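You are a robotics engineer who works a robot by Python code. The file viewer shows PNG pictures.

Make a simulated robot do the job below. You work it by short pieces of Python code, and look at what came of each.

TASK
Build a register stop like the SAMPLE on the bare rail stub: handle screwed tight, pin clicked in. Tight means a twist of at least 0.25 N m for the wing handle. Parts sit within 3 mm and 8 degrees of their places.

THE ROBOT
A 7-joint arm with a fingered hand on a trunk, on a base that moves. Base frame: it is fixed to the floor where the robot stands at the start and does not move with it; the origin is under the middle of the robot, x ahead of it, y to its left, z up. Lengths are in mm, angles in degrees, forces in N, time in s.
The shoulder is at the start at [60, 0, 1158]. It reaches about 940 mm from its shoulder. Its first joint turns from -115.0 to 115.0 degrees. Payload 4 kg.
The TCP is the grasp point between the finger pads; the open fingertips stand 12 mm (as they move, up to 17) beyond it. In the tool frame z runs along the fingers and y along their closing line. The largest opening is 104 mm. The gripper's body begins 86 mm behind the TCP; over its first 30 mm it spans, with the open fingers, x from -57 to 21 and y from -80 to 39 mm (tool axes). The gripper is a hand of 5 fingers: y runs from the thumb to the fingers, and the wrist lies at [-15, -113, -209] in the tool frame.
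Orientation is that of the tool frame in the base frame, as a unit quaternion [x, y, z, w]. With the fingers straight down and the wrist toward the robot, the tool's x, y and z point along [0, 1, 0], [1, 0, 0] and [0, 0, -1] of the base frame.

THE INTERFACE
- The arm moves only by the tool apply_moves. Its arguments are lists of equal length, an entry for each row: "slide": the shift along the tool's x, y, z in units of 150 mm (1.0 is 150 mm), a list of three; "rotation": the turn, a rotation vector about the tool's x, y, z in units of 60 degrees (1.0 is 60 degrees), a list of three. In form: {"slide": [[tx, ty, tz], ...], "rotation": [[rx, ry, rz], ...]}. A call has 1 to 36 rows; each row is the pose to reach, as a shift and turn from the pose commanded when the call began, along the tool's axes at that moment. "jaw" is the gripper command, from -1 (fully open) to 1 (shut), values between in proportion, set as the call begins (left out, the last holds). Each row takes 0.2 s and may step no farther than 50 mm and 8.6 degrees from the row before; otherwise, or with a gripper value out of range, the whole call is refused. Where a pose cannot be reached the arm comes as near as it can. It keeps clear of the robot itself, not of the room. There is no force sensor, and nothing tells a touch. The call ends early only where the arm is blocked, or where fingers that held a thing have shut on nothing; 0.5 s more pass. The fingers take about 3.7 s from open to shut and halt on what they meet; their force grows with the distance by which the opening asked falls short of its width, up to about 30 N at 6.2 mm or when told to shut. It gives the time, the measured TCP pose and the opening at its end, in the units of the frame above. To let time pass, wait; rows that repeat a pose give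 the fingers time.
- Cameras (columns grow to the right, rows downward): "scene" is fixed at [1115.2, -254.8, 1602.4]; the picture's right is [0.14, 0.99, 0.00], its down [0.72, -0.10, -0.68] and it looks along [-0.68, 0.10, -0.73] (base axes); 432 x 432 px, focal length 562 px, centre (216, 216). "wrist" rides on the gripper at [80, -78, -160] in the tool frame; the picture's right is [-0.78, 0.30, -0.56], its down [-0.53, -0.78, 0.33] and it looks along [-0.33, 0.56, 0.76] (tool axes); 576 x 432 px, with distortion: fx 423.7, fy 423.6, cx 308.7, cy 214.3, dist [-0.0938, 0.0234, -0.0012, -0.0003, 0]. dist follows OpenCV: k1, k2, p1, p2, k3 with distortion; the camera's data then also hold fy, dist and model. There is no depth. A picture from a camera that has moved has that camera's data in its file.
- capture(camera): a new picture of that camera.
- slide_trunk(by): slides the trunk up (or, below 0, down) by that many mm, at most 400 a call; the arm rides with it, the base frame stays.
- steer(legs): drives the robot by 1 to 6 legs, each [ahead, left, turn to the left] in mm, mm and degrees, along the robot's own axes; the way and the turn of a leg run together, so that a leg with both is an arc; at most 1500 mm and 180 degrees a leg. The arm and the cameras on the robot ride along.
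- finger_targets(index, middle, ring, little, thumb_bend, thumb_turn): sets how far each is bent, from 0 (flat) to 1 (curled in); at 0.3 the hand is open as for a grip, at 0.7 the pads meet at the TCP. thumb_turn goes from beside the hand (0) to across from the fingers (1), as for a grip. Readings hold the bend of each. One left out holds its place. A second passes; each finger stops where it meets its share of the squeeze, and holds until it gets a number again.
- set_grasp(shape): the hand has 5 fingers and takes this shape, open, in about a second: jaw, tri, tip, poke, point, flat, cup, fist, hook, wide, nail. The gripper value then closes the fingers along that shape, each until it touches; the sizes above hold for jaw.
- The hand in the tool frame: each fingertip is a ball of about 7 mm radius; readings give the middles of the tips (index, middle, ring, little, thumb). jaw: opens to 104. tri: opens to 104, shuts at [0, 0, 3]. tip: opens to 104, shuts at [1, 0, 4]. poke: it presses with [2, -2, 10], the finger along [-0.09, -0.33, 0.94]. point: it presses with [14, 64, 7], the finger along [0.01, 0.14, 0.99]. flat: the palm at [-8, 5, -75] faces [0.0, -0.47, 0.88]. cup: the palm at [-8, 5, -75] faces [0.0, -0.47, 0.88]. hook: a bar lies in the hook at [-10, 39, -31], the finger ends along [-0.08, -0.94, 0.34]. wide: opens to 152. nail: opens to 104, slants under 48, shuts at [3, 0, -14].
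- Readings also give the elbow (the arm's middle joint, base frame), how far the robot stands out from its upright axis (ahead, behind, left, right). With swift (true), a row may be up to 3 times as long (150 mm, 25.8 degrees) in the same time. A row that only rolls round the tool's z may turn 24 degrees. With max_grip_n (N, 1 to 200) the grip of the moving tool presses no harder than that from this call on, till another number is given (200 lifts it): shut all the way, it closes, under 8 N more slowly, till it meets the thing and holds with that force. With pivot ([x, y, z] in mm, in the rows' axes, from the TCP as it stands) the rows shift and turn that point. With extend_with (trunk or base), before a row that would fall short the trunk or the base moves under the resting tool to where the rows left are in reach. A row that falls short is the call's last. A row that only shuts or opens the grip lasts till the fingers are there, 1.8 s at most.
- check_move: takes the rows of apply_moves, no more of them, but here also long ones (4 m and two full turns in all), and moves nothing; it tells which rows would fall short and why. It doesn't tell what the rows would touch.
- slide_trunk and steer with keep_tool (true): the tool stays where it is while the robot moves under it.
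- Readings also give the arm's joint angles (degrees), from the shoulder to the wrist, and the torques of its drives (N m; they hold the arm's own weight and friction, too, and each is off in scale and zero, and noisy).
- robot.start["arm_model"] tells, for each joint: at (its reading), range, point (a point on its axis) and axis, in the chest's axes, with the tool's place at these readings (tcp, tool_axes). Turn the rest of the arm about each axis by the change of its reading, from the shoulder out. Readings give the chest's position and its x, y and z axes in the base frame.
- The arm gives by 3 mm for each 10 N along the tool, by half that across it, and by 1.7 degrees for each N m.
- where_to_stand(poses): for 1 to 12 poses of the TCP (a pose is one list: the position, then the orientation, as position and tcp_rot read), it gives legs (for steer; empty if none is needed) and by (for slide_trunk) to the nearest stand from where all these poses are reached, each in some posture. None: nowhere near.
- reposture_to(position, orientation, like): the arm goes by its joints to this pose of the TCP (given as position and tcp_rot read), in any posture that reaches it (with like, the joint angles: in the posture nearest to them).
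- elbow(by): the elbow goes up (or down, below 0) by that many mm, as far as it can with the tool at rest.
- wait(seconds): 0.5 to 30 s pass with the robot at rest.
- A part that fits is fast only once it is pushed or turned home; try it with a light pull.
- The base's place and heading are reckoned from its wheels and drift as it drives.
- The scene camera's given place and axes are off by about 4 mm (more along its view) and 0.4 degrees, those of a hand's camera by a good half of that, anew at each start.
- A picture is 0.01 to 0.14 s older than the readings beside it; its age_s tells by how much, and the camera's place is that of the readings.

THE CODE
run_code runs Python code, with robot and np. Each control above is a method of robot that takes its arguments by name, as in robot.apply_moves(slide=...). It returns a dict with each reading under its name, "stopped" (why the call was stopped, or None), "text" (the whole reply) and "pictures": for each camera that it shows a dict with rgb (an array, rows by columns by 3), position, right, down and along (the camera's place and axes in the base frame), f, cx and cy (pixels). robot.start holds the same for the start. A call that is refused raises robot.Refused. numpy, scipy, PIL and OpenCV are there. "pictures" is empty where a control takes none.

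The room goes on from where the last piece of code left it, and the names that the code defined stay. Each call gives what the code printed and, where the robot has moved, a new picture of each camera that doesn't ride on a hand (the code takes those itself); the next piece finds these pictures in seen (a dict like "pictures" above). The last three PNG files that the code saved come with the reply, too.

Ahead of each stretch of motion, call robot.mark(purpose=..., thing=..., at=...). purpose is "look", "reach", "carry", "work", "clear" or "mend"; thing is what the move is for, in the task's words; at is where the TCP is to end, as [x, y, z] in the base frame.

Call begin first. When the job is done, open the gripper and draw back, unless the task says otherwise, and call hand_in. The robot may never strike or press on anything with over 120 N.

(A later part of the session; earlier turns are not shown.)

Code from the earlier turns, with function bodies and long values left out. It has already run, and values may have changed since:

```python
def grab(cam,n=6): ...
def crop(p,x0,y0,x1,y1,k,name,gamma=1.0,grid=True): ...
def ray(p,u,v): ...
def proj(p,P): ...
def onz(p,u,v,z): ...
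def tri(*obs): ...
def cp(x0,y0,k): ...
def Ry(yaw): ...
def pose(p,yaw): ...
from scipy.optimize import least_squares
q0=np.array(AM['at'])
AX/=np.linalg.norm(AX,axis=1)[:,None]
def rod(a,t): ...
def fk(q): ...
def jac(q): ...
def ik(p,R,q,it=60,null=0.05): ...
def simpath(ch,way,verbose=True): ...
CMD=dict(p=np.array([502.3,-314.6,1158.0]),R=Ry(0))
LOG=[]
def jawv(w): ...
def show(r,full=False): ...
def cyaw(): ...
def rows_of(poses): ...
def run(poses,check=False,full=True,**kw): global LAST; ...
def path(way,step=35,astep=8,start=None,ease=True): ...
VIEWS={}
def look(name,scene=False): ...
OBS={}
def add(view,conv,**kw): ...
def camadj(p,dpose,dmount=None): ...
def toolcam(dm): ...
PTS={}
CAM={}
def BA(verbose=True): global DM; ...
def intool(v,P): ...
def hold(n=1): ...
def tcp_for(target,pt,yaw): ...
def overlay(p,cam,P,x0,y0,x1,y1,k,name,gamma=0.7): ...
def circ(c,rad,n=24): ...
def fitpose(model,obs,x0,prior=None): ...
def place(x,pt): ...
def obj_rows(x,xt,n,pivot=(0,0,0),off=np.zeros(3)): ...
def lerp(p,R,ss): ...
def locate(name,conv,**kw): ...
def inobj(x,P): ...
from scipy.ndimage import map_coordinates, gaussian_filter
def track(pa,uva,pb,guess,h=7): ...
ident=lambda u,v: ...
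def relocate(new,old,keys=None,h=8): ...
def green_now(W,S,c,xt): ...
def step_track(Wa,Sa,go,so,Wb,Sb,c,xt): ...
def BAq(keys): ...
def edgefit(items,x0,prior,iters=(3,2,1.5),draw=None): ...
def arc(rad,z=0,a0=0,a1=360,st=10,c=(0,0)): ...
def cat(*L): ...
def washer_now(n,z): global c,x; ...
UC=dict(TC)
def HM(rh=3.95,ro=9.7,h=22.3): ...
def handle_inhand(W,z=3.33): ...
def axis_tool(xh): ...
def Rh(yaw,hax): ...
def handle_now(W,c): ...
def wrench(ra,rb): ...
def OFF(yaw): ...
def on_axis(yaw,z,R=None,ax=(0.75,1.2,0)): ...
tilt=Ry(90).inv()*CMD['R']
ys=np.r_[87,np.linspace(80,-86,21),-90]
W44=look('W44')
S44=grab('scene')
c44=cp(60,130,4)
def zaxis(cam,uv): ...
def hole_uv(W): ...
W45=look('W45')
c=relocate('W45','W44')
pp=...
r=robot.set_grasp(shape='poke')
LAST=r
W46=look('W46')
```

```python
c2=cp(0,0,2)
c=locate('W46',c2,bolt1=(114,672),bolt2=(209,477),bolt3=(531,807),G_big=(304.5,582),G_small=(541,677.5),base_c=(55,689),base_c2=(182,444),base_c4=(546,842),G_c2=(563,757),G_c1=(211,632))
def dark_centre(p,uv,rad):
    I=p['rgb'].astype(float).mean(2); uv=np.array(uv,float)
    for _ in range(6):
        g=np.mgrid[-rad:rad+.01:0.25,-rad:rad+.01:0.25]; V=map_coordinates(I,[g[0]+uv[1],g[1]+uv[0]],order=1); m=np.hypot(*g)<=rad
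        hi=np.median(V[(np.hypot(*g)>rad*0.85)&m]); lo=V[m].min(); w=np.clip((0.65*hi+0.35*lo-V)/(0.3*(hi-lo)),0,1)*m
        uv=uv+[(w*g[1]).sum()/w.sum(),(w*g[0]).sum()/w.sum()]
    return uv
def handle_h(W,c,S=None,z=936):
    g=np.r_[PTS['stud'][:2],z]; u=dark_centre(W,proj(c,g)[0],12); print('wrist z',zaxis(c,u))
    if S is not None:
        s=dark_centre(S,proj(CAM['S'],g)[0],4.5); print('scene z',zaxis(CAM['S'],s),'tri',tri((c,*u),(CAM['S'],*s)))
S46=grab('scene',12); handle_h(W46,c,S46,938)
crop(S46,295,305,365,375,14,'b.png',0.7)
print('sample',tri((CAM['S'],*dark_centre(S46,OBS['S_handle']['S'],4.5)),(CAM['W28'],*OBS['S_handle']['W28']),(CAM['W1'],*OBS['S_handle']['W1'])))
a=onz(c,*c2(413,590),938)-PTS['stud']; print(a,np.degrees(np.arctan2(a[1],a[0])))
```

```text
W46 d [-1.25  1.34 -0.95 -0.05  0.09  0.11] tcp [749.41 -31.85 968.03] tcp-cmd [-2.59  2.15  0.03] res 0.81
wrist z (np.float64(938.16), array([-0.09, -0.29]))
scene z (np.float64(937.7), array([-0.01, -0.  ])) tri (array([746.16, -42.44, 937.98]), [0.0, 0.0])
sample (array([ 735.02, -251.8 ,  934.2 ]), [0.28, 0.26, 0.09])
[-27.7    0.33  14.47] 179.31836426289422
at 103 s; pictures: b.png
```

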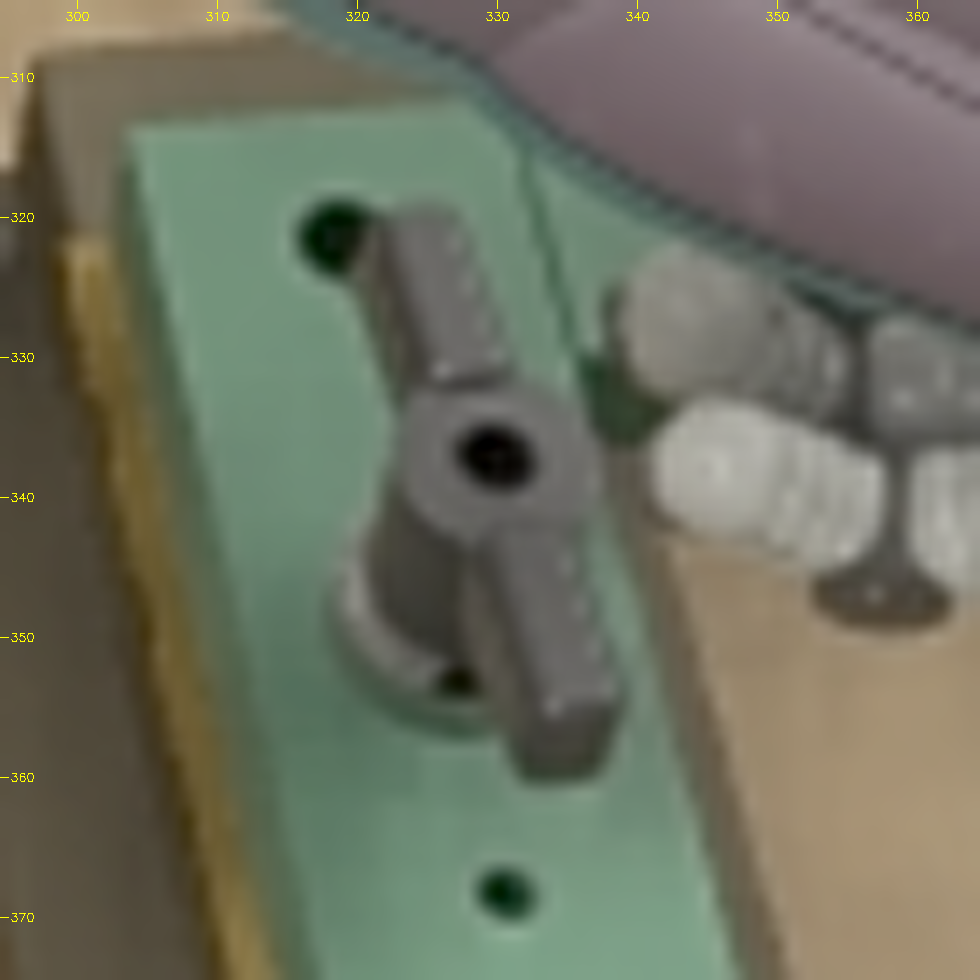

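```python
TIP=np.array([2.8,4.3,4.6]); OFFP=np.array([-2.5,2.1,0.1]); SY=80
def tipat(az,rad,z): return (np.r_[PTS['stud'][:2]+rad*np.array([np.cos(np.radians(az)),np.sin(np.radians(az))]),z]-Ry(SY).apply(TIP)-OFFP,Ry(SY))
robot.mark(purpose='work',thing='wing handle',at=[float(v) for v in tipat(27,22.5,931)[0]+OFFP])
pp=[tipat(75,20,956),tipat(66,22.5,945),tipat(56,22.5,935),tipat(42,22.5,932)]
az=np.r_[np.arange(26,-320,-20),-333]
pp+=[tipat(a,23,932-1.25*(27-a)/360) for a in az]
run(pp,check=True); r=run(pp)
W47=look('W47'); S47=grab('scene',12); c=relocate('W47','W46'); handle_h(W47,c,None,937)
crop(W47,0,0,576,432,2,'a.png',0.7); crop(S47,295,305,365,375,14,'b.png',0.7)
```

```text
every row is in reach
fingertips at the last pose, as now bent (base frame): [[768.0, -31.0, 931.0], [777.0, -43.0, 981.0], [792.0, -49.0, 985.0], [805.0, -53.0, 992.0], [758.0, -34.0, 975.0]]
t 108.7 stop None pos [767.2, -36.4, 935.9] cmd [771.   -38.74 935.25] ypr [80.24  0.12  0.1 ] cmdyaw 80.0 open 0.2
  q [1.4, 61.6, -20.4, 62.4, 58.8, 72.8, -118.5] tau [1.18, -20.53, -3.41, -6.92, 0.44, 0.01, 0.07] 
  tips [[0.4, 4.6, 3.8], [-9.2, -3.9, -46.8], [-24.5, -7.1, -54.7], [-37.1, -9.0, -61.5], [5.9, -3.2, -40.6]] [0.69, 0.93, 0.95, 0.96, 1.0, 1.0] chest [117.7, -27.0, 1157.5]
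lost bolt1 0.33
lost base_c 0.95
lost bolt3 0.16
lost G_big 0.32
lost G_c1 0.36
lost G_small 0.42
lost G_c2 0.36
W47 d [ 0.36  0.34  0.27  0.02 -0.05  0.13] tcp [768.23 -35.4  935.32] tcp-cmd [-2.77  3.34  0.07] res 0.85
wrist z (np.float64(936.45), array([0., 0.]))
at 109 s; pictures: scene, a.png, b.png
```

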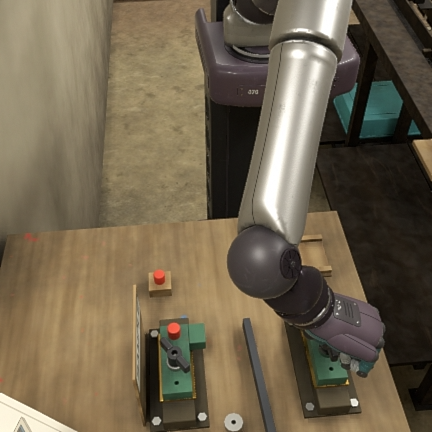

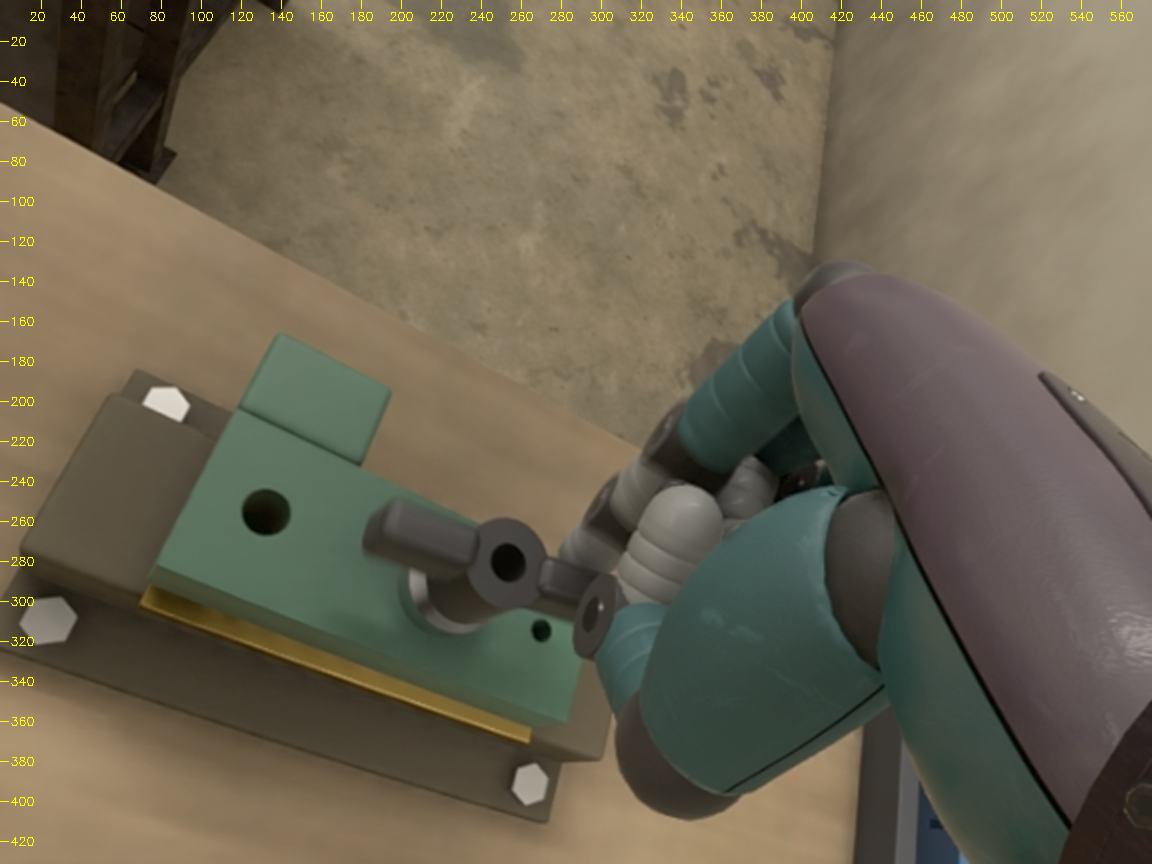

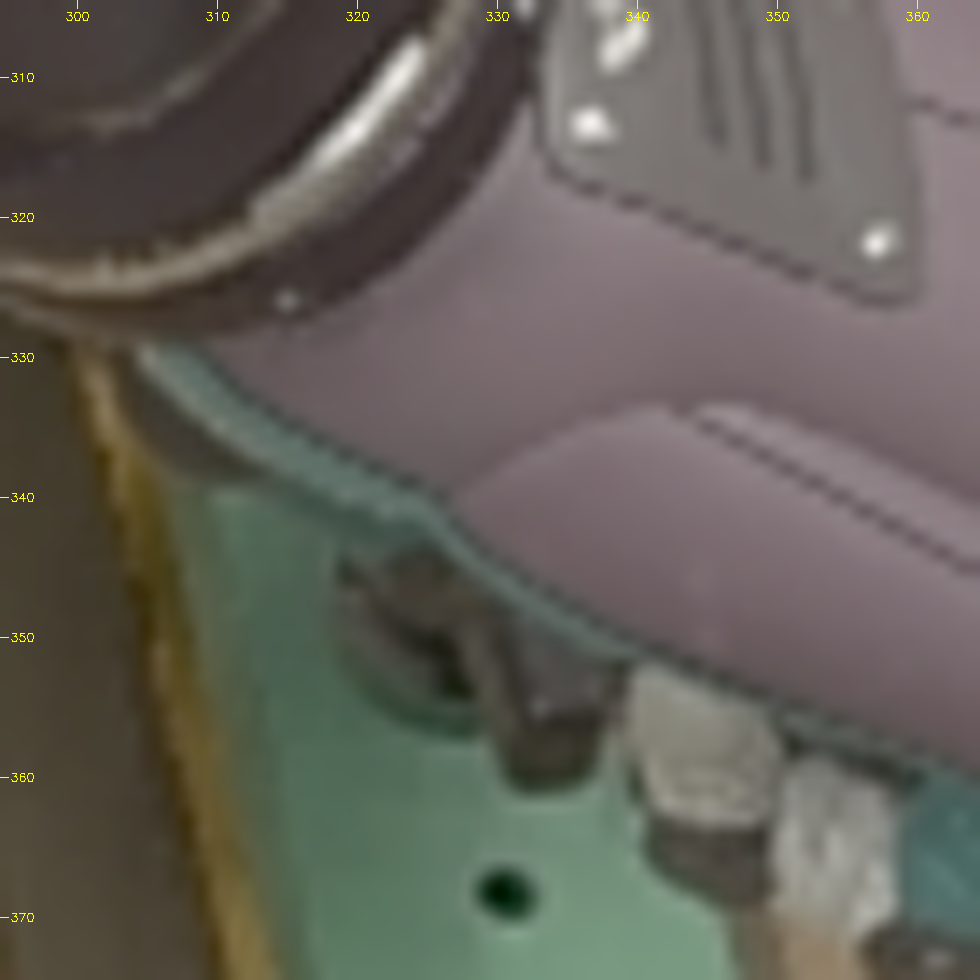

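```python
for k in OBS: OBS[k].pop('W47',None)
c=locate('W47',c2,bolt1=(48.5,621),bolt3=(530.5,784),G_big=(266.5,512),G_small=(541.5,630.5),base_c2=(137,369),base_c4=(547,824),G_c2=(567,722),G_c1=(154,566),rail_c1=(19,548),G_c4=(281,332))
handle_h(W47,c,None,937)
def relz(W,c,z):
    u=dark_centre(W,proj(c,np.r_[PTS['stud'][:2],z])[0],12); e=[dark_centre(W,proj(c,PTS[k])[0],rd)-proj(c,PTS[k])[0] for k,rd in (('G_big',16),('G_small',8))]; print(e,zaxis(c,u-np.mean(e,0)))
relz(W46,CAM['W46'],938);relz(W47,c,937)
crop(W47,170,230,310,330,8,'a.png',0.5)
wrench(W46['read'],W47['read'])
```

```text
W47 d [0.46 0.24 0.36 0.   0.04 0.06] tcp [768.33 -35.5  935.41] tcp-cmd [-2.67  3.24  0.16] res 0.8
wrist z (np.float64(936.61), array([-0.11, -0.24]))
[array([ 0.08, -0.15]), array([ 0.78, -1.93])] (np.float64(937.41), array([-0.35, -1.11]))
[array([ 0.03, -0.13]), array([0.23, 0.2 ])] (np.float64(936.52), array([-0.07, -0.16]))
wrench on the work [-0.19 -2.04  0.77  0.01 -0.   -0.04] sd [0.61 0.41 0.6  0.09 0.1  0.08]
at 109 s; pictures: a.png
```

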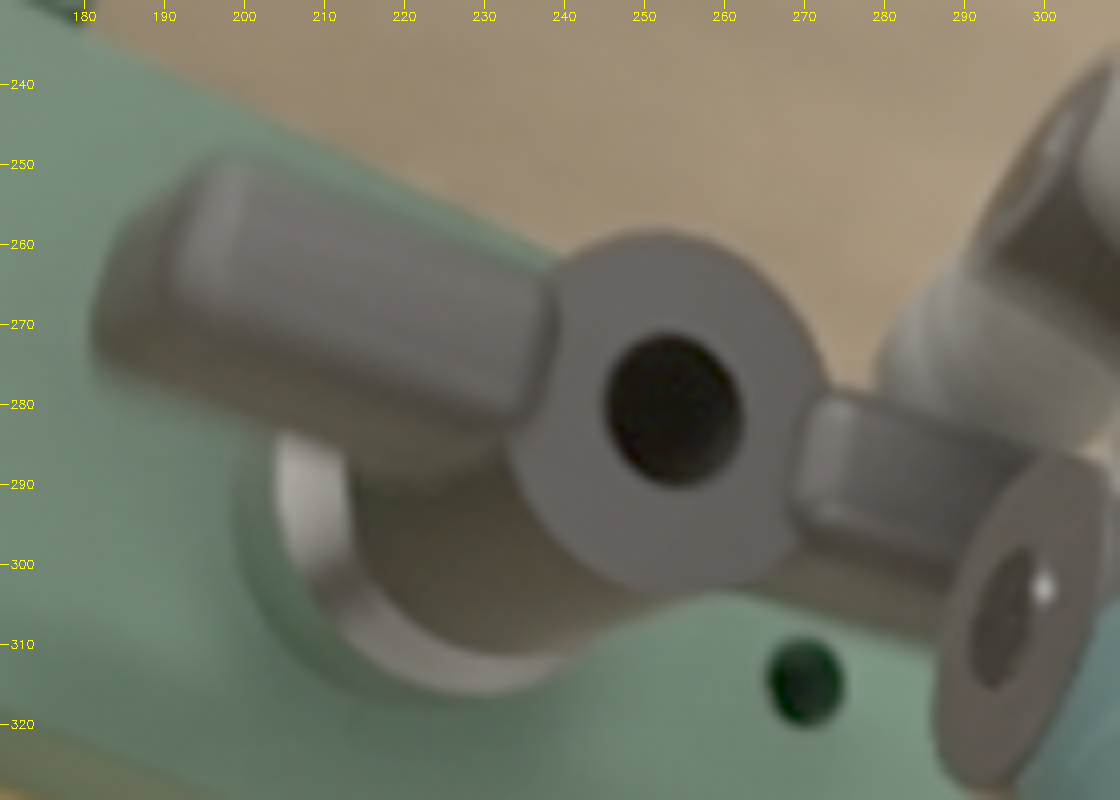

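```python
az=np.r_[17,np.arange(-1,-320,-21),-333]
r=run([tipat(a,23,930.7-1.5*(27-a)/360) for a in az])
W48=look('W48'); c=relocate('W48','W47'); handle_h(W48,c,None,935); relz(W48,c,935)
crop(W48,170,230,310,330,8,'a.png',0.5); wrench(W46['read'],W48['read'])
```

```text
t 113.3 stop None pos [768.8, -35.0, 933.5] cmd [771.   -38.74 933.7 ] ypr [80.24  0.12  0.1 ] cmdyaw 80.0 open 0.2
  q [1.2, 61.9, -20.9, 62.2, 59.2, 73.0, -118.6] tau [0.93, -20.78, -3.25, -6.88, 0.57, -0.08, 0.0] 
  tips [[0.9, 6.2, 4.3], [-9.2, -3.9, -46.8], [-24.5, -7.1, -54.7], [-37.1, -9.0, -61.5], [5.9, -3.2, -40.6]] [0.66, 0.93, 0.95, 0.96, 1.0, 1.0] chest [117.7, -27.8, 1157.4]
W48 d [-0.03 -0.99 -0.06 -0.    0.09  0.04] tcp [768.64 -35.82 933.33] tcp-cmd [-2.36  2.92 -0.37] res 0.8
wrist z (np.float64(935.32), array([-0.17, -0.37]))
[array([-0.01, -0.07]), array([0.29, 0.25])] (np.float64(935.24), array([-0.11, -0.24]))
wrench on the work [ 0.36 -1.73  0.64  0.02 -0.03 -0.  ] sd [0.61 0.41 0.6  0.09 0.1  0.08]
at 114 s; pictures: scene, a.png
```

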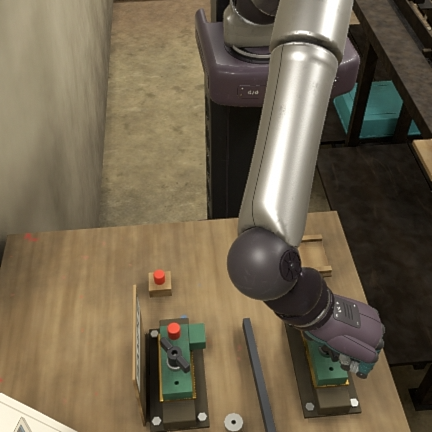

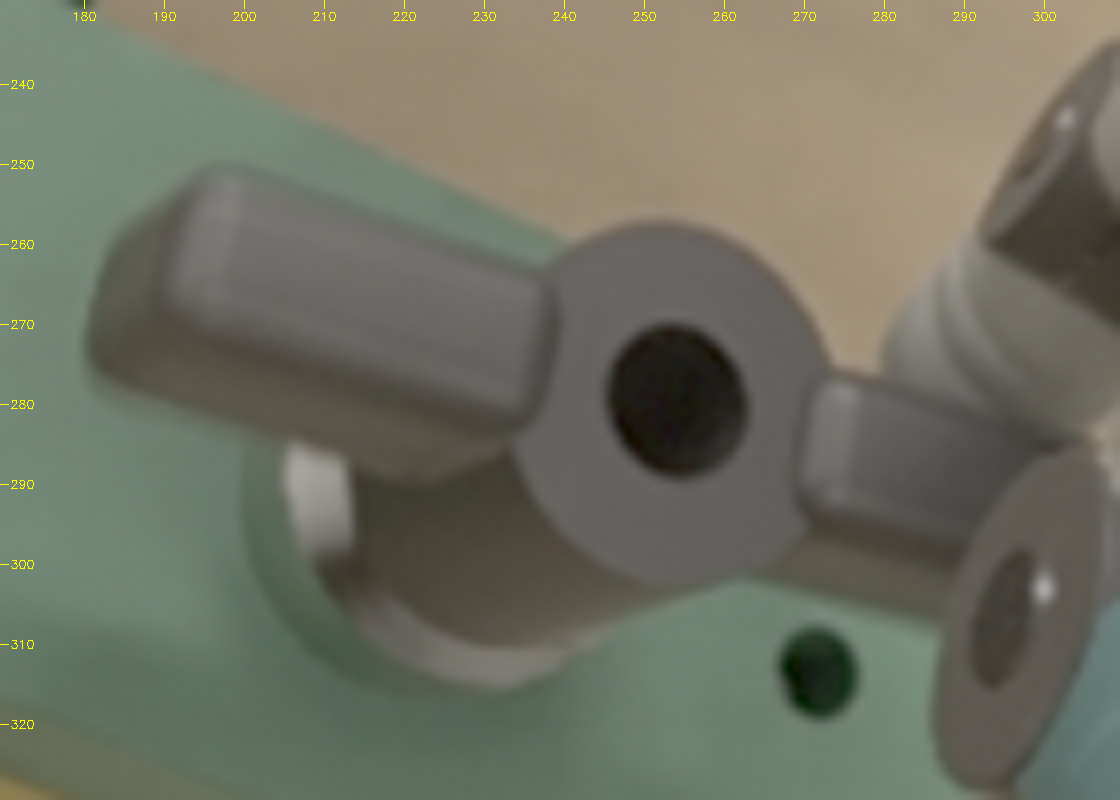

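```python
az=np.r_[17,np.arange(-1,-230,-21),-243]
r=run([tipat(a,23,929.3-1.25*(27-a)/360) for a in az])
W49=look('W49'); W49=look('W49'); c=relocate('W49','W47'); handle_h(W49,c,None,934.4)
crop(W49,0,100,400,432,3,'a.png',0.6); wrench(W46['read'],W49['read'])
```

```text
t 116.8 stop None pos [735.1, -27.1, 934.6] cmd [740.07 -28.69 932.86] ypr [80.24  0.13  0.22] cmdyaw 80.0 open 0.2
  q [-0.2, 57.1, -20.3, 72.1, 59.4, 69.6, -122.6] tau [-0.76, -19.47, -1.87, -6.76, 1.12, -0.05, -0.02] 
  tips [[2.9, -5.8, 0.9], [-9.2, -3.9, -46.8], [-24.5, -7.1, -54.7], [-37.1, -9.0, -61.5], [6.1, -5.2, -41.4]] [0.73, 0.93, 0.95, 0.96, 1.0, 1.0] chest [117.2, -28.1, 1158.3]
lost base_c4 0.56
lost G_big 0.31
lost G_c1 0.43
lost G_small 1.36
lost G_c2 1.32
W49 d [ 1.49 -0.21 -0.64 -0.19  0.18  0.01] tcp [736.51 -26.35 932.72] tcp-cmd [-3.56  2.34 -0.14] res 3.06
wrist z (np.float64(906.57), array([1.74, 7.69]))
wrench on the work [ 1.72  1.36 -1.99  0.05 -0.04 -0.01] sd [0.6  0.42 0.63 0.09 0.1  0.08]
at 117 s; pictures: scene, a.png
```

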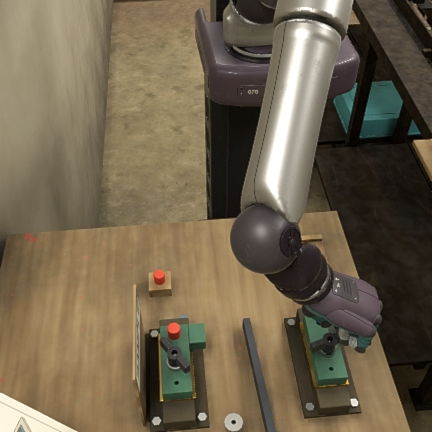

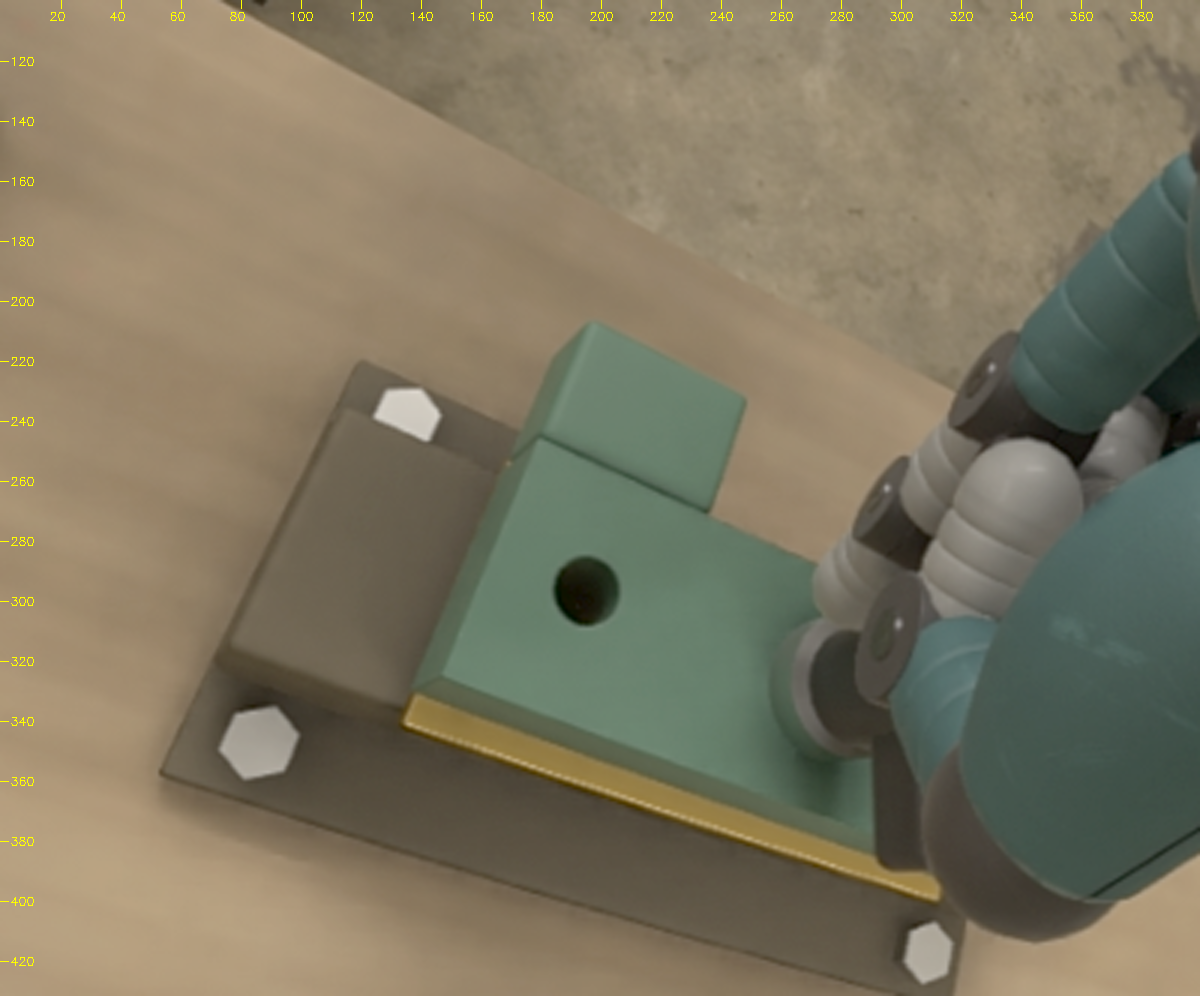

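```python
for k in OBS: OBS[k].pop('W49',None)
c=locate('W49',cp(0,100,3),bolt1=(259,742.5),bolt3=(928,952),G_big=(587,591),base_c2=(361,358),base_c=(158,772),G_c1=(442,675),G_c4=(592,319))
S49=grab('scene',12); print(zaxis(CAM['S'],dark_centre(S49,proj(CAM['S'],np.r_[PTS['stud'][:2],934.4])[0],4.5)))
crop(S49,295,305,365,375,14,'b.png',0.6)
xh=edgefit([(W49,c,*arc(10,-22,185,275,4))],np.r_[PTS['stud'][:2],934.3,0,0,0],[.01,.01,2,.005,.005,.005])
for n,z in (('W46',938),('W47',936.6),('W48',935.3)): edgefit([(VIEWS[n],CAM[n],*arc(10,-22,200,275,4))],np.r_[PTS['stud'][:2],z,0,0,0],[.01,.01,2,.005,.005,.005])
overlay(W49,c,place(xh,arc(10,-22,185,275,4)[0]),240,270,340,400,8,'a.png',0.5)
```

```text
W49 d [ 0.71 -0.9   0.14  0.01 -0.06  0.06] tcp [735.73 -27.04 933.5 ] tcp-cmd [-4.34  1.65  0.64] res 0.41
(np.float64(935.17), array([0.08, 0.02]))
edgefit [746.   -42.36 934.44   0.    -0.    -0.  ] sd [0.01 0.01 0.11 0.   0.01 0.01] n [23] rms 0.14
edgefit [746.   -42.36 938.45  -0.     0.     0.  ] sd [0.01 0.01 0.14 0.   0.   0.  ] n [19] rms 0.10
edgefit [746.   -42.36 936.94  -0.    -0.    -0.  ] sd [0.01 0.01 0.14 0.   0.   0.  ] n [19] rms 0.14
edgefit [746.   -42.36 935.59  -0.    -0.    -0.  ] sd [0.01 0.01 0.16 0.   0.01 0.01] n [16] rms 0.21
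at 117 s; pictures: b.png, a.png
```

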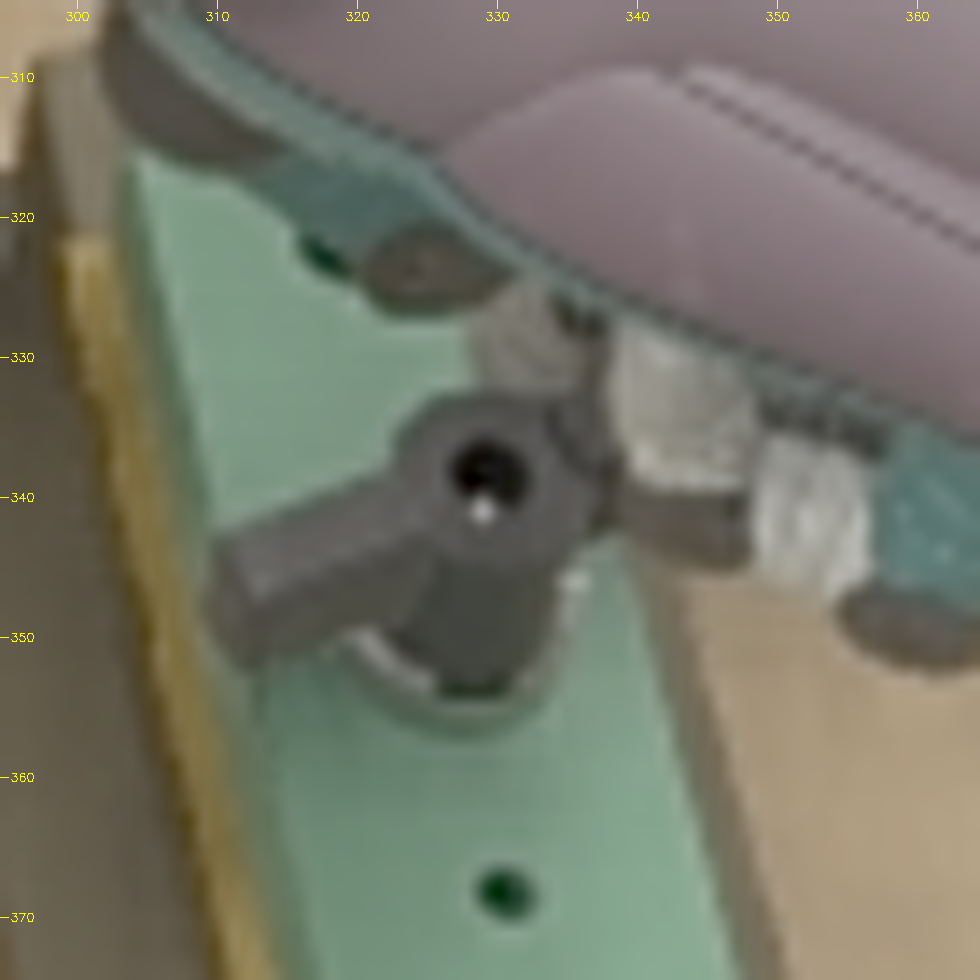

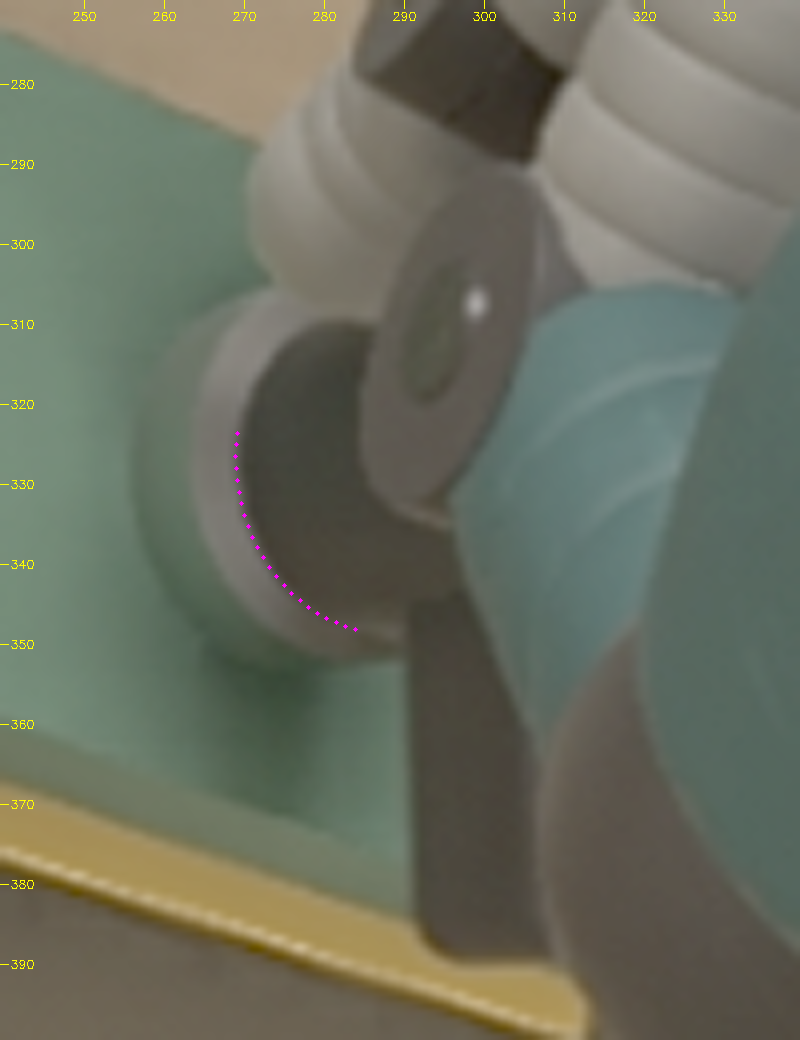

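```python
a=onz(CAM['S'],*cp(295,305,14)(240,572),934.1)-PTS['stud']; wa=np.degrees(np.arctan2(a[1],a[0])); print(a,wa)
HUB=(-18,0,0)
robot.mark(purpose='reach',thing='wing handle',at=[float(v) for v in on_axis(wa+90,929.5,ax=HUB)[0]+OFF(wa+90)])
p=CMD['p'].copy()
r=run([(p+[-3,-3,2],Ry(80)),(p+[-4,-4,12],Ry(80)),(p+[-3,-3,24],Ry(76)),(p+[-2,-2,32],Ry(70))])
r=robot.set_grasp(shape='jaw'); LAST=r
GY=wa+90
pp=path([(on_axis(GY,955,ax=HUB)[0],GY)],astep=5)
r=run(pp,jaw=jawv(36),max_grip_n=30)
W50=look('W50'); S50=grab('scene',12); crop(W50,0,0,576,432,2,'a.png',0.7); crop(S50,295,305,365,375,14,'b.png',0.6)
```

```text
[  6.37 -26.49  10.57] -76.47064593085844
t 118.2 stop None pos [734.7, -27.9, 966.1] cmd [738.07 -30.69 964.86] ypr [70.19  0.23 -0.04] cmdyaw 70.0 open 0.2
  q [-2.0, 51.6, -22.7, 77.5, 62.6, 65.7, -116.4] tau [-0.4, -18.39, -2.67, -6.35, 0.6, 0.21, 0.09] 
  tips [[2.1, 1.0, 2.4], [-9.2, -3.9, -46.8], [-24.5, -7.1, -54.7], [-37.1, -9.0, -61.5], [6.5, -2.7, -41.0]] [0.71, 0.93, 0.95, 0.96, 1.0, 1.0] chest [117.7, -27.8, 1158.6]
t 122.4 stop None pos [740.6, -23.9, 954.7] cmd [743.63 -26.49 954.73] ypr [13.33  0.07  0.09] cmdyaw 13.5 open 36.9
  q [-14.9, 43.1, -26.6, 98.2, 84.0, 25.5, -86.9] tau [-0.5, -16.57, -3.48, -5.9, 0.33, -0.19, 0.08] 
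  tips [[6.4, 24.4, 4.4], [-10.8, 24.5, 3.4], [-27.0, 26.2, 0.5], [-42.7, 27.9, -12.3], [-1.4, -26.2, 2.8]] [0.56, 0.57, 0.56, 0.56, 0.56, 1.0] chest [116.9, -27.7, 1157.9]
at 122 s; pictures: scene, a.png, b.png
```

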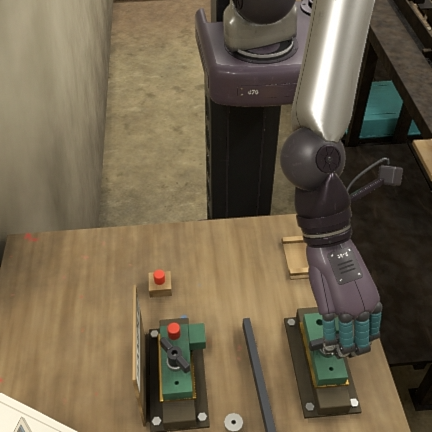

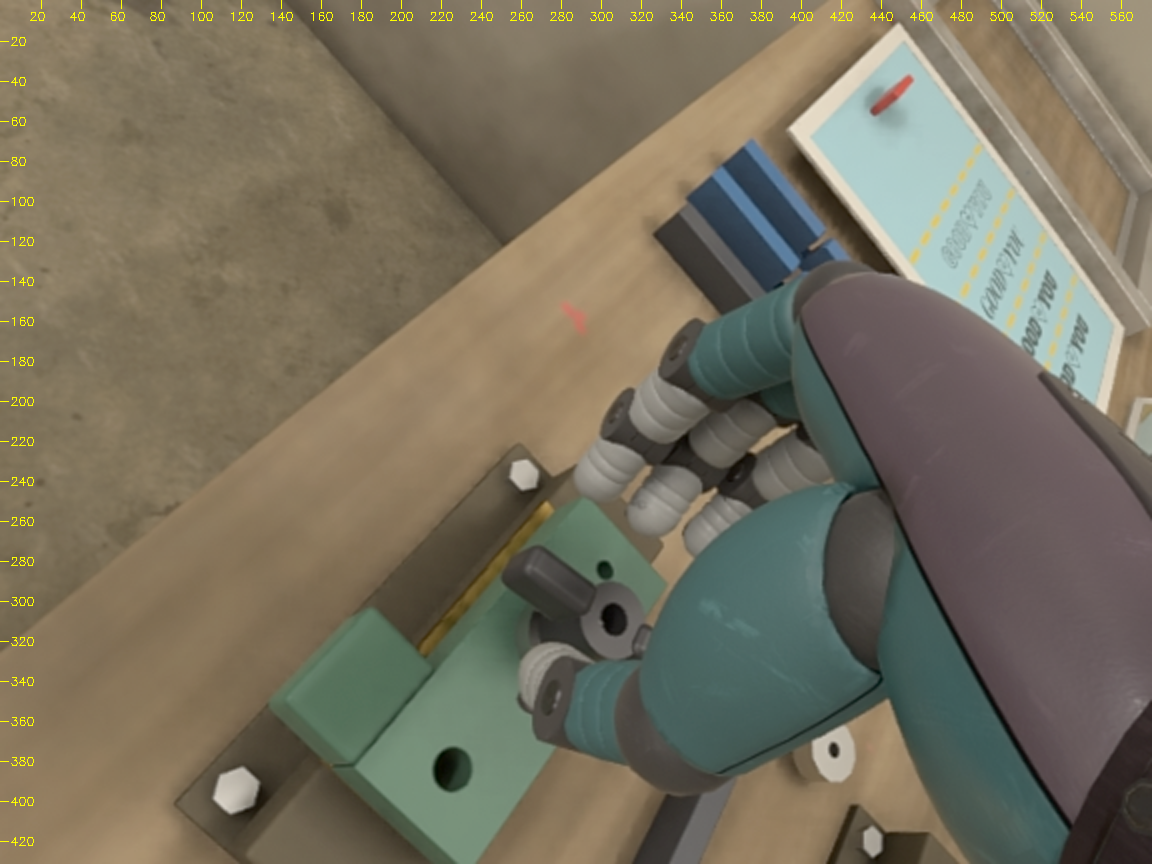

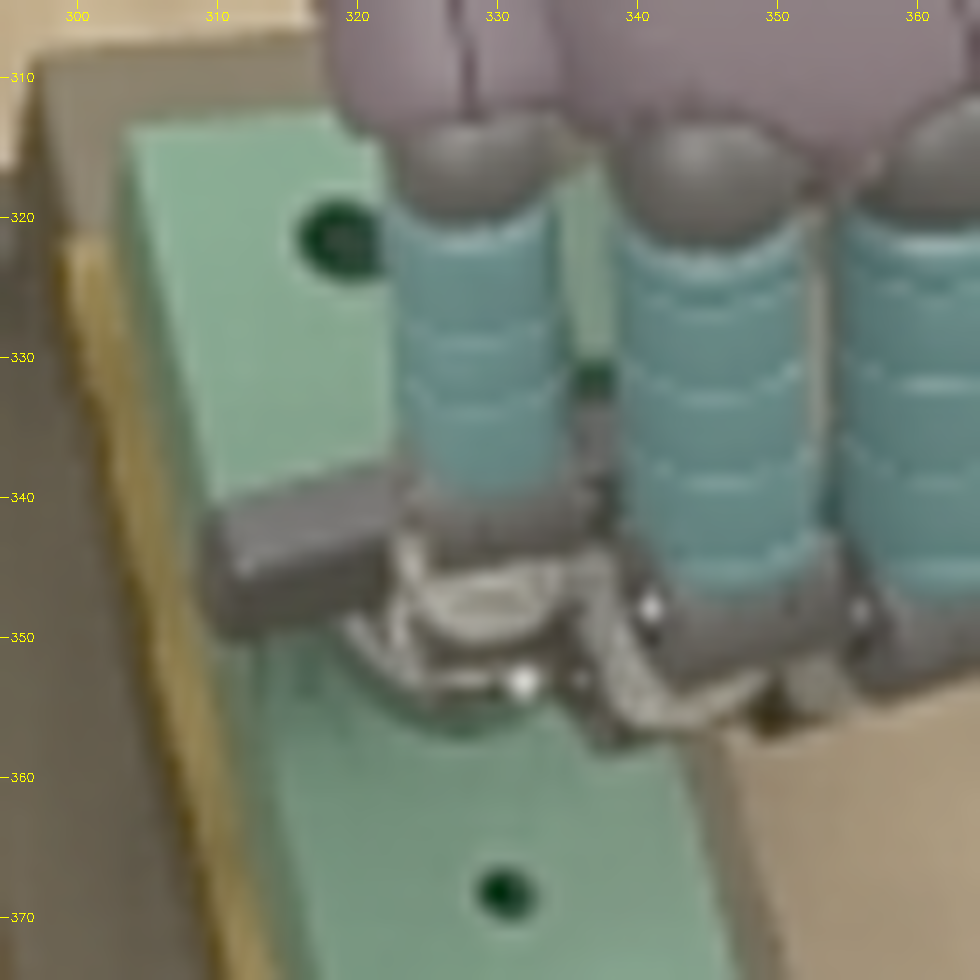

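```python
c=locate('W50',c2,bolt4=(524.5,474.5),bolt2=(236,790.5),G_big=(452.5,769),G_small=(605,570),G_c2=(669,583),G_c3=(583,497),base_c2=(173,804),spacer=(834,750),S_b3=(872.5,841))
handle_h(W50,c,None,934)
a=onz(CAM['S'],*cp(295,305,14)(228,545),934.1)-PTS['stud']; wa=np.degrees(np.arctan2(a[1],a[0])); print(a,wa)
a=onz(c,*c2(534,556),934.1)-PTS['stud']; print(a,np.degrees(np.arctan2(a[1],a[0]))-180)
OFFH=c['tcp']-CMD['p']; OFF=lambda y:OFFH
GY=wa+90
r=run([on_axis(y,z,ax=HUB) for y,z in ((GY+3,951),(GY+1.5,941),(GY+.5,932),(GY,929.5))])
W51=look('W51'); BASE=W51['read']
r=run(hold(1),jaw=1,max_grip_n=30)
W52=look('W52'); S52=grab('scene',12); crop(W51,180,180,400,400,4,'c.png',0.6); crop(W52,180,180,400,400,4,'a.png',0.6); crop(S52,295,305,365,375,14,'b.png',0.6); wrench(BASE,W52['read'])
```

```text
W50 d [-0.11 -0.42  0.72  0.06 -0.06 -0.03] tcp [741.6  -23.64 954.8 ] tcp-cmd [-2.03  2.85  0.07] res 1.6
wrist z (np.float64(934.74), array([0.07, 0.25]))
[  3.37 -26.86  10.57] -82.84590146557757
[-2.15 26.89 10.57] -85.43883868381478
t 123.8 stop None pos [743.0, -25.4, 929.1] cmd [745.79 -27.35 929.43] ypr [ 7.13 -0.01  0.16] cmdyaw 7.2 open 36.9
  q [-15.6, 46.0, -25.5, 98.7, 93.0, 20.3, -89.5] tau [-0.16, -16.17, -3.66, -5.73, 0.26, -0.07, 0.05] 
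  tips [[6.4, 24.4, 4.4], [-10.8, 24.5, 3.4], [-27.0, 26.2, 0.5], [-42.7, 27.9, -12.3], [-1.4, -26.2, 2.8]] [0.56, 0.57, 0.56, 0.56, 0.56, 1.0] chest [116.9, -27.6, 1158.2]
t 126.1 stop None pos [743.7, -25.0, 928.7] cmd [745.79 -27.35 929.43] ypr [ 7.29 -0.09  0.08] cmdyaw 7.2 open 6.1
  q [-15.6, 46.0, -25.5, 98.6, 93.1, 20.4, -89.8] tau [-0.61, -16.72, -3.04, -4.28, 0.21, 0.1, 0.08] 
  tips [[6.2, 11.4, 3.7], [-10.7, 12.4, 3.6], [-27.2, 9.5, -0.2], [-41.9, 6.4, -12.6], [1.2, -8.7, 1.6]] [0.67, 0.67, 0.69, 0.71, 0.68, 1.0] chest [118.4, -28.8, 1157.9]
wrench on the work [-4.22  0.85  2.1  -0.05 -0.02 -0.09] sd [0.99 0.4  0.97 0.09 0.1  0.08]
at 126 s; pictures: scene, c.png, a.png, b.png
```

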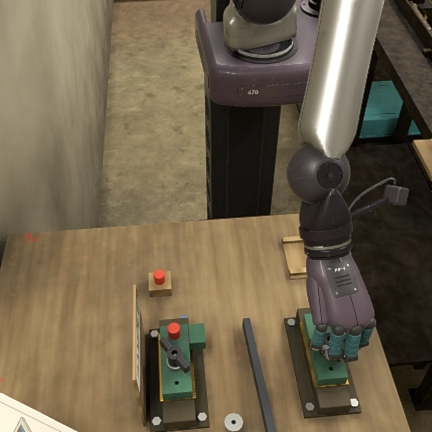

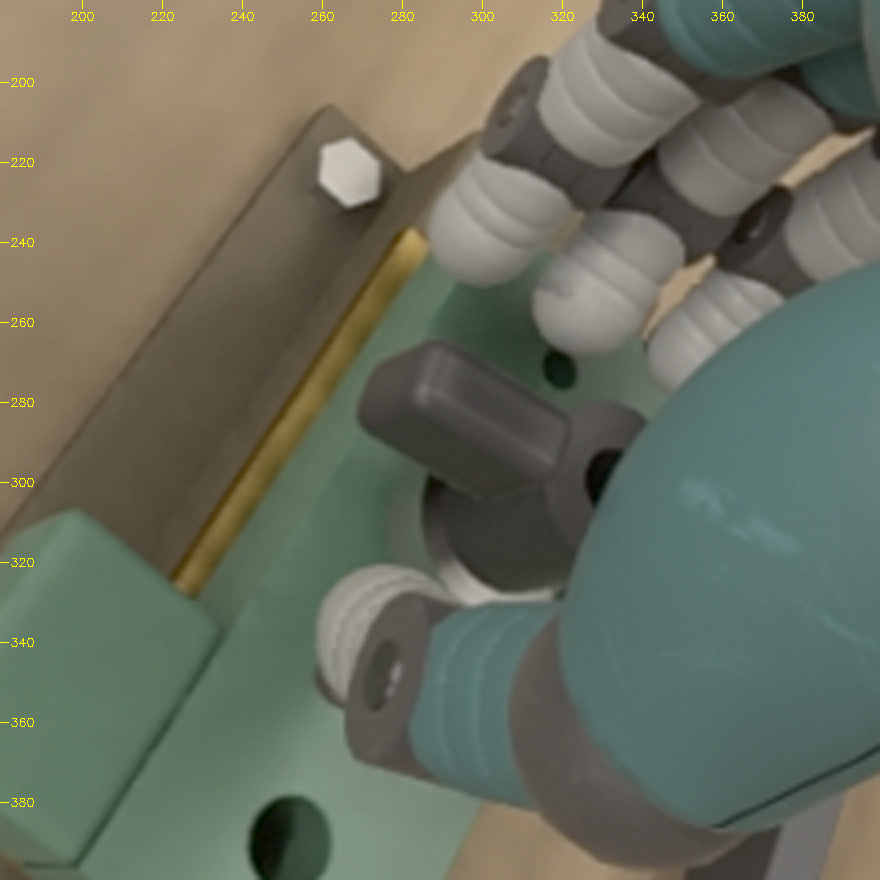

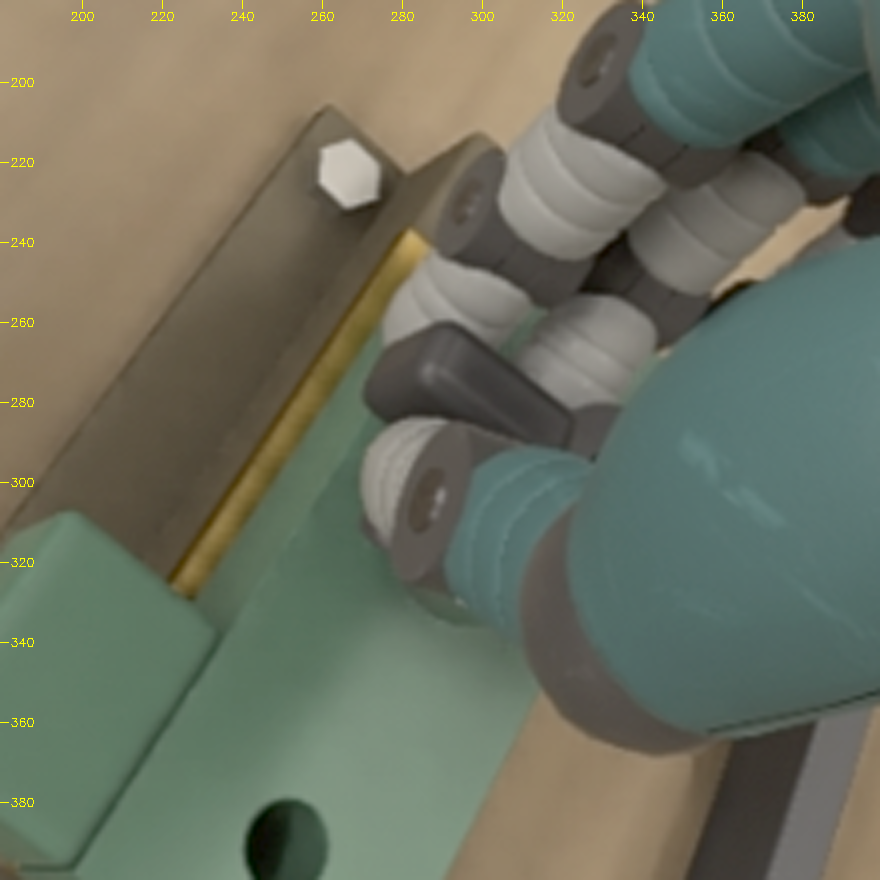

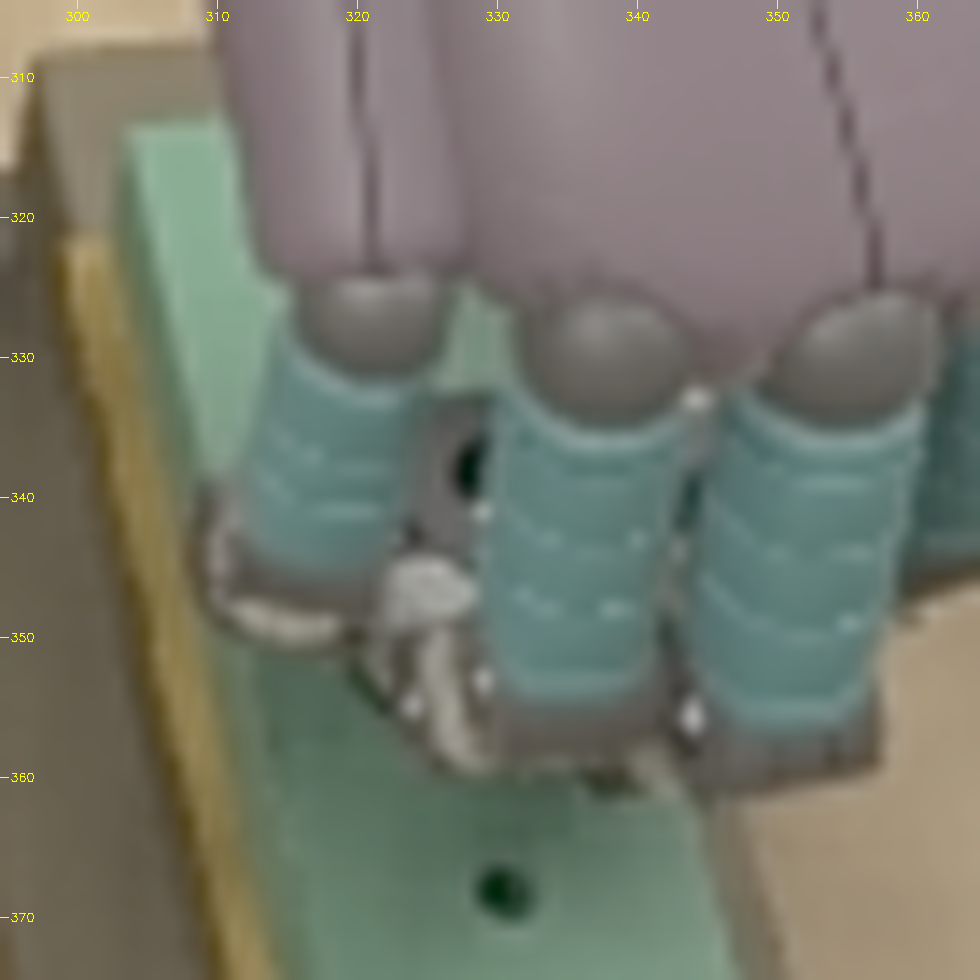

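```python
def gravreg(q):
    R=np.eye(3);Rs=[];axs=[]
    for i in range(7):
        axs.append(R@AX[i]); R=R@rod(AX[i],np.radians(q[i]-q0[i])); Rs.append(R)
    Y=np.zeros((7,21))
    for i in range(7):
        for j in range(i,7): Y[i,3*j:3*j+3]=np.cross([0,0,1.],axs[i])@Rs[j]
    return Y
freeT=[5.4,7.4,8.8,26.7,31.8,33.0,48.2,49.5,54.7,59.8,64.3,65.1,65.6,69.5,70.8,74.3,75.5,79.6,85.5,86.2,87.2,96.6,101.9,118.2,122.4,123.8]
FR=[r_ for _,r_ in LOG if r_['time'] in freeT]+[robot.start]; print(len(FR))
SG=np.array([.35,.45,.35,.3,.1,.1,.04])
def fitgrav():
    global GP
    Ys=np.array([gravreg(np.array(r_['joint angles'])) for r_ in FR]); Ts=np.array([r_['joint torques'] for r_ in FR])
    f=lambda p:np.r_[(((Ys@p[:21])*(1+p[28:35])+p[21:28]-Ts)/SG).ravel(),p[:21]/30,p[28:35]/0.07]
    GP=least_squares(f,np.zeros(35)).x; res=(Ys@GP[:21])*(1+GP[28:35])+GP[21:28]-Ts; print('res',res.std(0),'zero',GP[21:28],'scale',GP[28:])
fitgrav()
def twist(r_,hub=HUB):
    q=np.array(r_['joint angles']); d=np.array(r_['joint torques'])-((gravreg(q)@GP[:21])*(1+GP[28:35])+GP[21:28])
    p,R,pts,axs=fk(q); p=p+R@(np.array(hub)+[0,0,3]); J=np.vstack([np.cross(axs,p-pts).T/1000,axs.T])
    A=np.vstack([J.T/SG[:,None],np.diag([1/20,1/20,1/20,1/0.08,1/0.08,1/3.])]); w=np.linalg.lstsq(A,np.r_[d/SG,np.zeros(6)],rcond=None)[0]
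    print('d',d,'wrench',w,'sd',np.sqrt(np.diag(np.linalg.inv(A.T@A)))); return w
twist(BASE);twist(W52['read'])
robot.mark(purpose='work',thing='wing handle',at=[float(v) for v in on_axis(GY-45,929.4,ax=HUB)[0]+OFFH])
r=run([on_axis(GY-d,929.5,ax=HUB) for d in (4,10,16,20)]); twist(r)
W53=look('W53'); crop(W53,180,180,400,400,4,'a.png',0.6)
```

```text
27
res [0.27 0.33 0.19 0.19 0.06 0.07 0.03] zero [-0.32 -1.02 -1.12 -0.58 -0.03 -0.16  0.06] scale [ 0.   -0.01  0.03 -0.01  0.   -0.01  0.  ]
d [ 0.15  0.4  -0.23 -0.13 -0.03  0.05 -0.02] wrench [ 0.56 -0.2  -0.66  0.03  0.01  0.04] sd [1.02 0.38 1.09 0.07 0.08 0.06]
d [-0.3  -0.13  0.39  1.33 -0.08  0.21  0.01] wrench [-3.52  0.57  1.38 -0.01 -0.01  0.02] sd [1.02 0.38 1.09 0.07 0.08 0.06]
t 127.4 stop None pos [750.5, -26.5, 930.1] cmd [752.03 -27.66 929.43] ypr [-12.5   -0.02  -0.16] cmdyaw -12.8 open 6.0
  q [-26.2, 48.7, -33.7, 98.2, 79.7, 11.1, -53.0] tau [-1.52, -16.57, -4.19, -5.66, 0.16, -0.15, 0.21] 
  tips [[5.8, 10.0, 4.1], [-10.7, 12.4, 3.6], [-27.2, 9.5, -0.2], [-41.9, 6.4, -12.6], [0.7, -9.3, 2.3]] [0.68, 0.67, 0.69, 0.71, 0.68, 1.0] chest [118.1, -28.6, 1157.9]
d [-1.21 -0.15  0.35 -0.28  0.02  0.47  0.14] wrench [-0.92  1.92  0.94  0.01  0.02 -0.06] sd [1.05 0.4  1.14 0.07 0.08 0.07]
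at 127 s; pictures: scene, a.png
```

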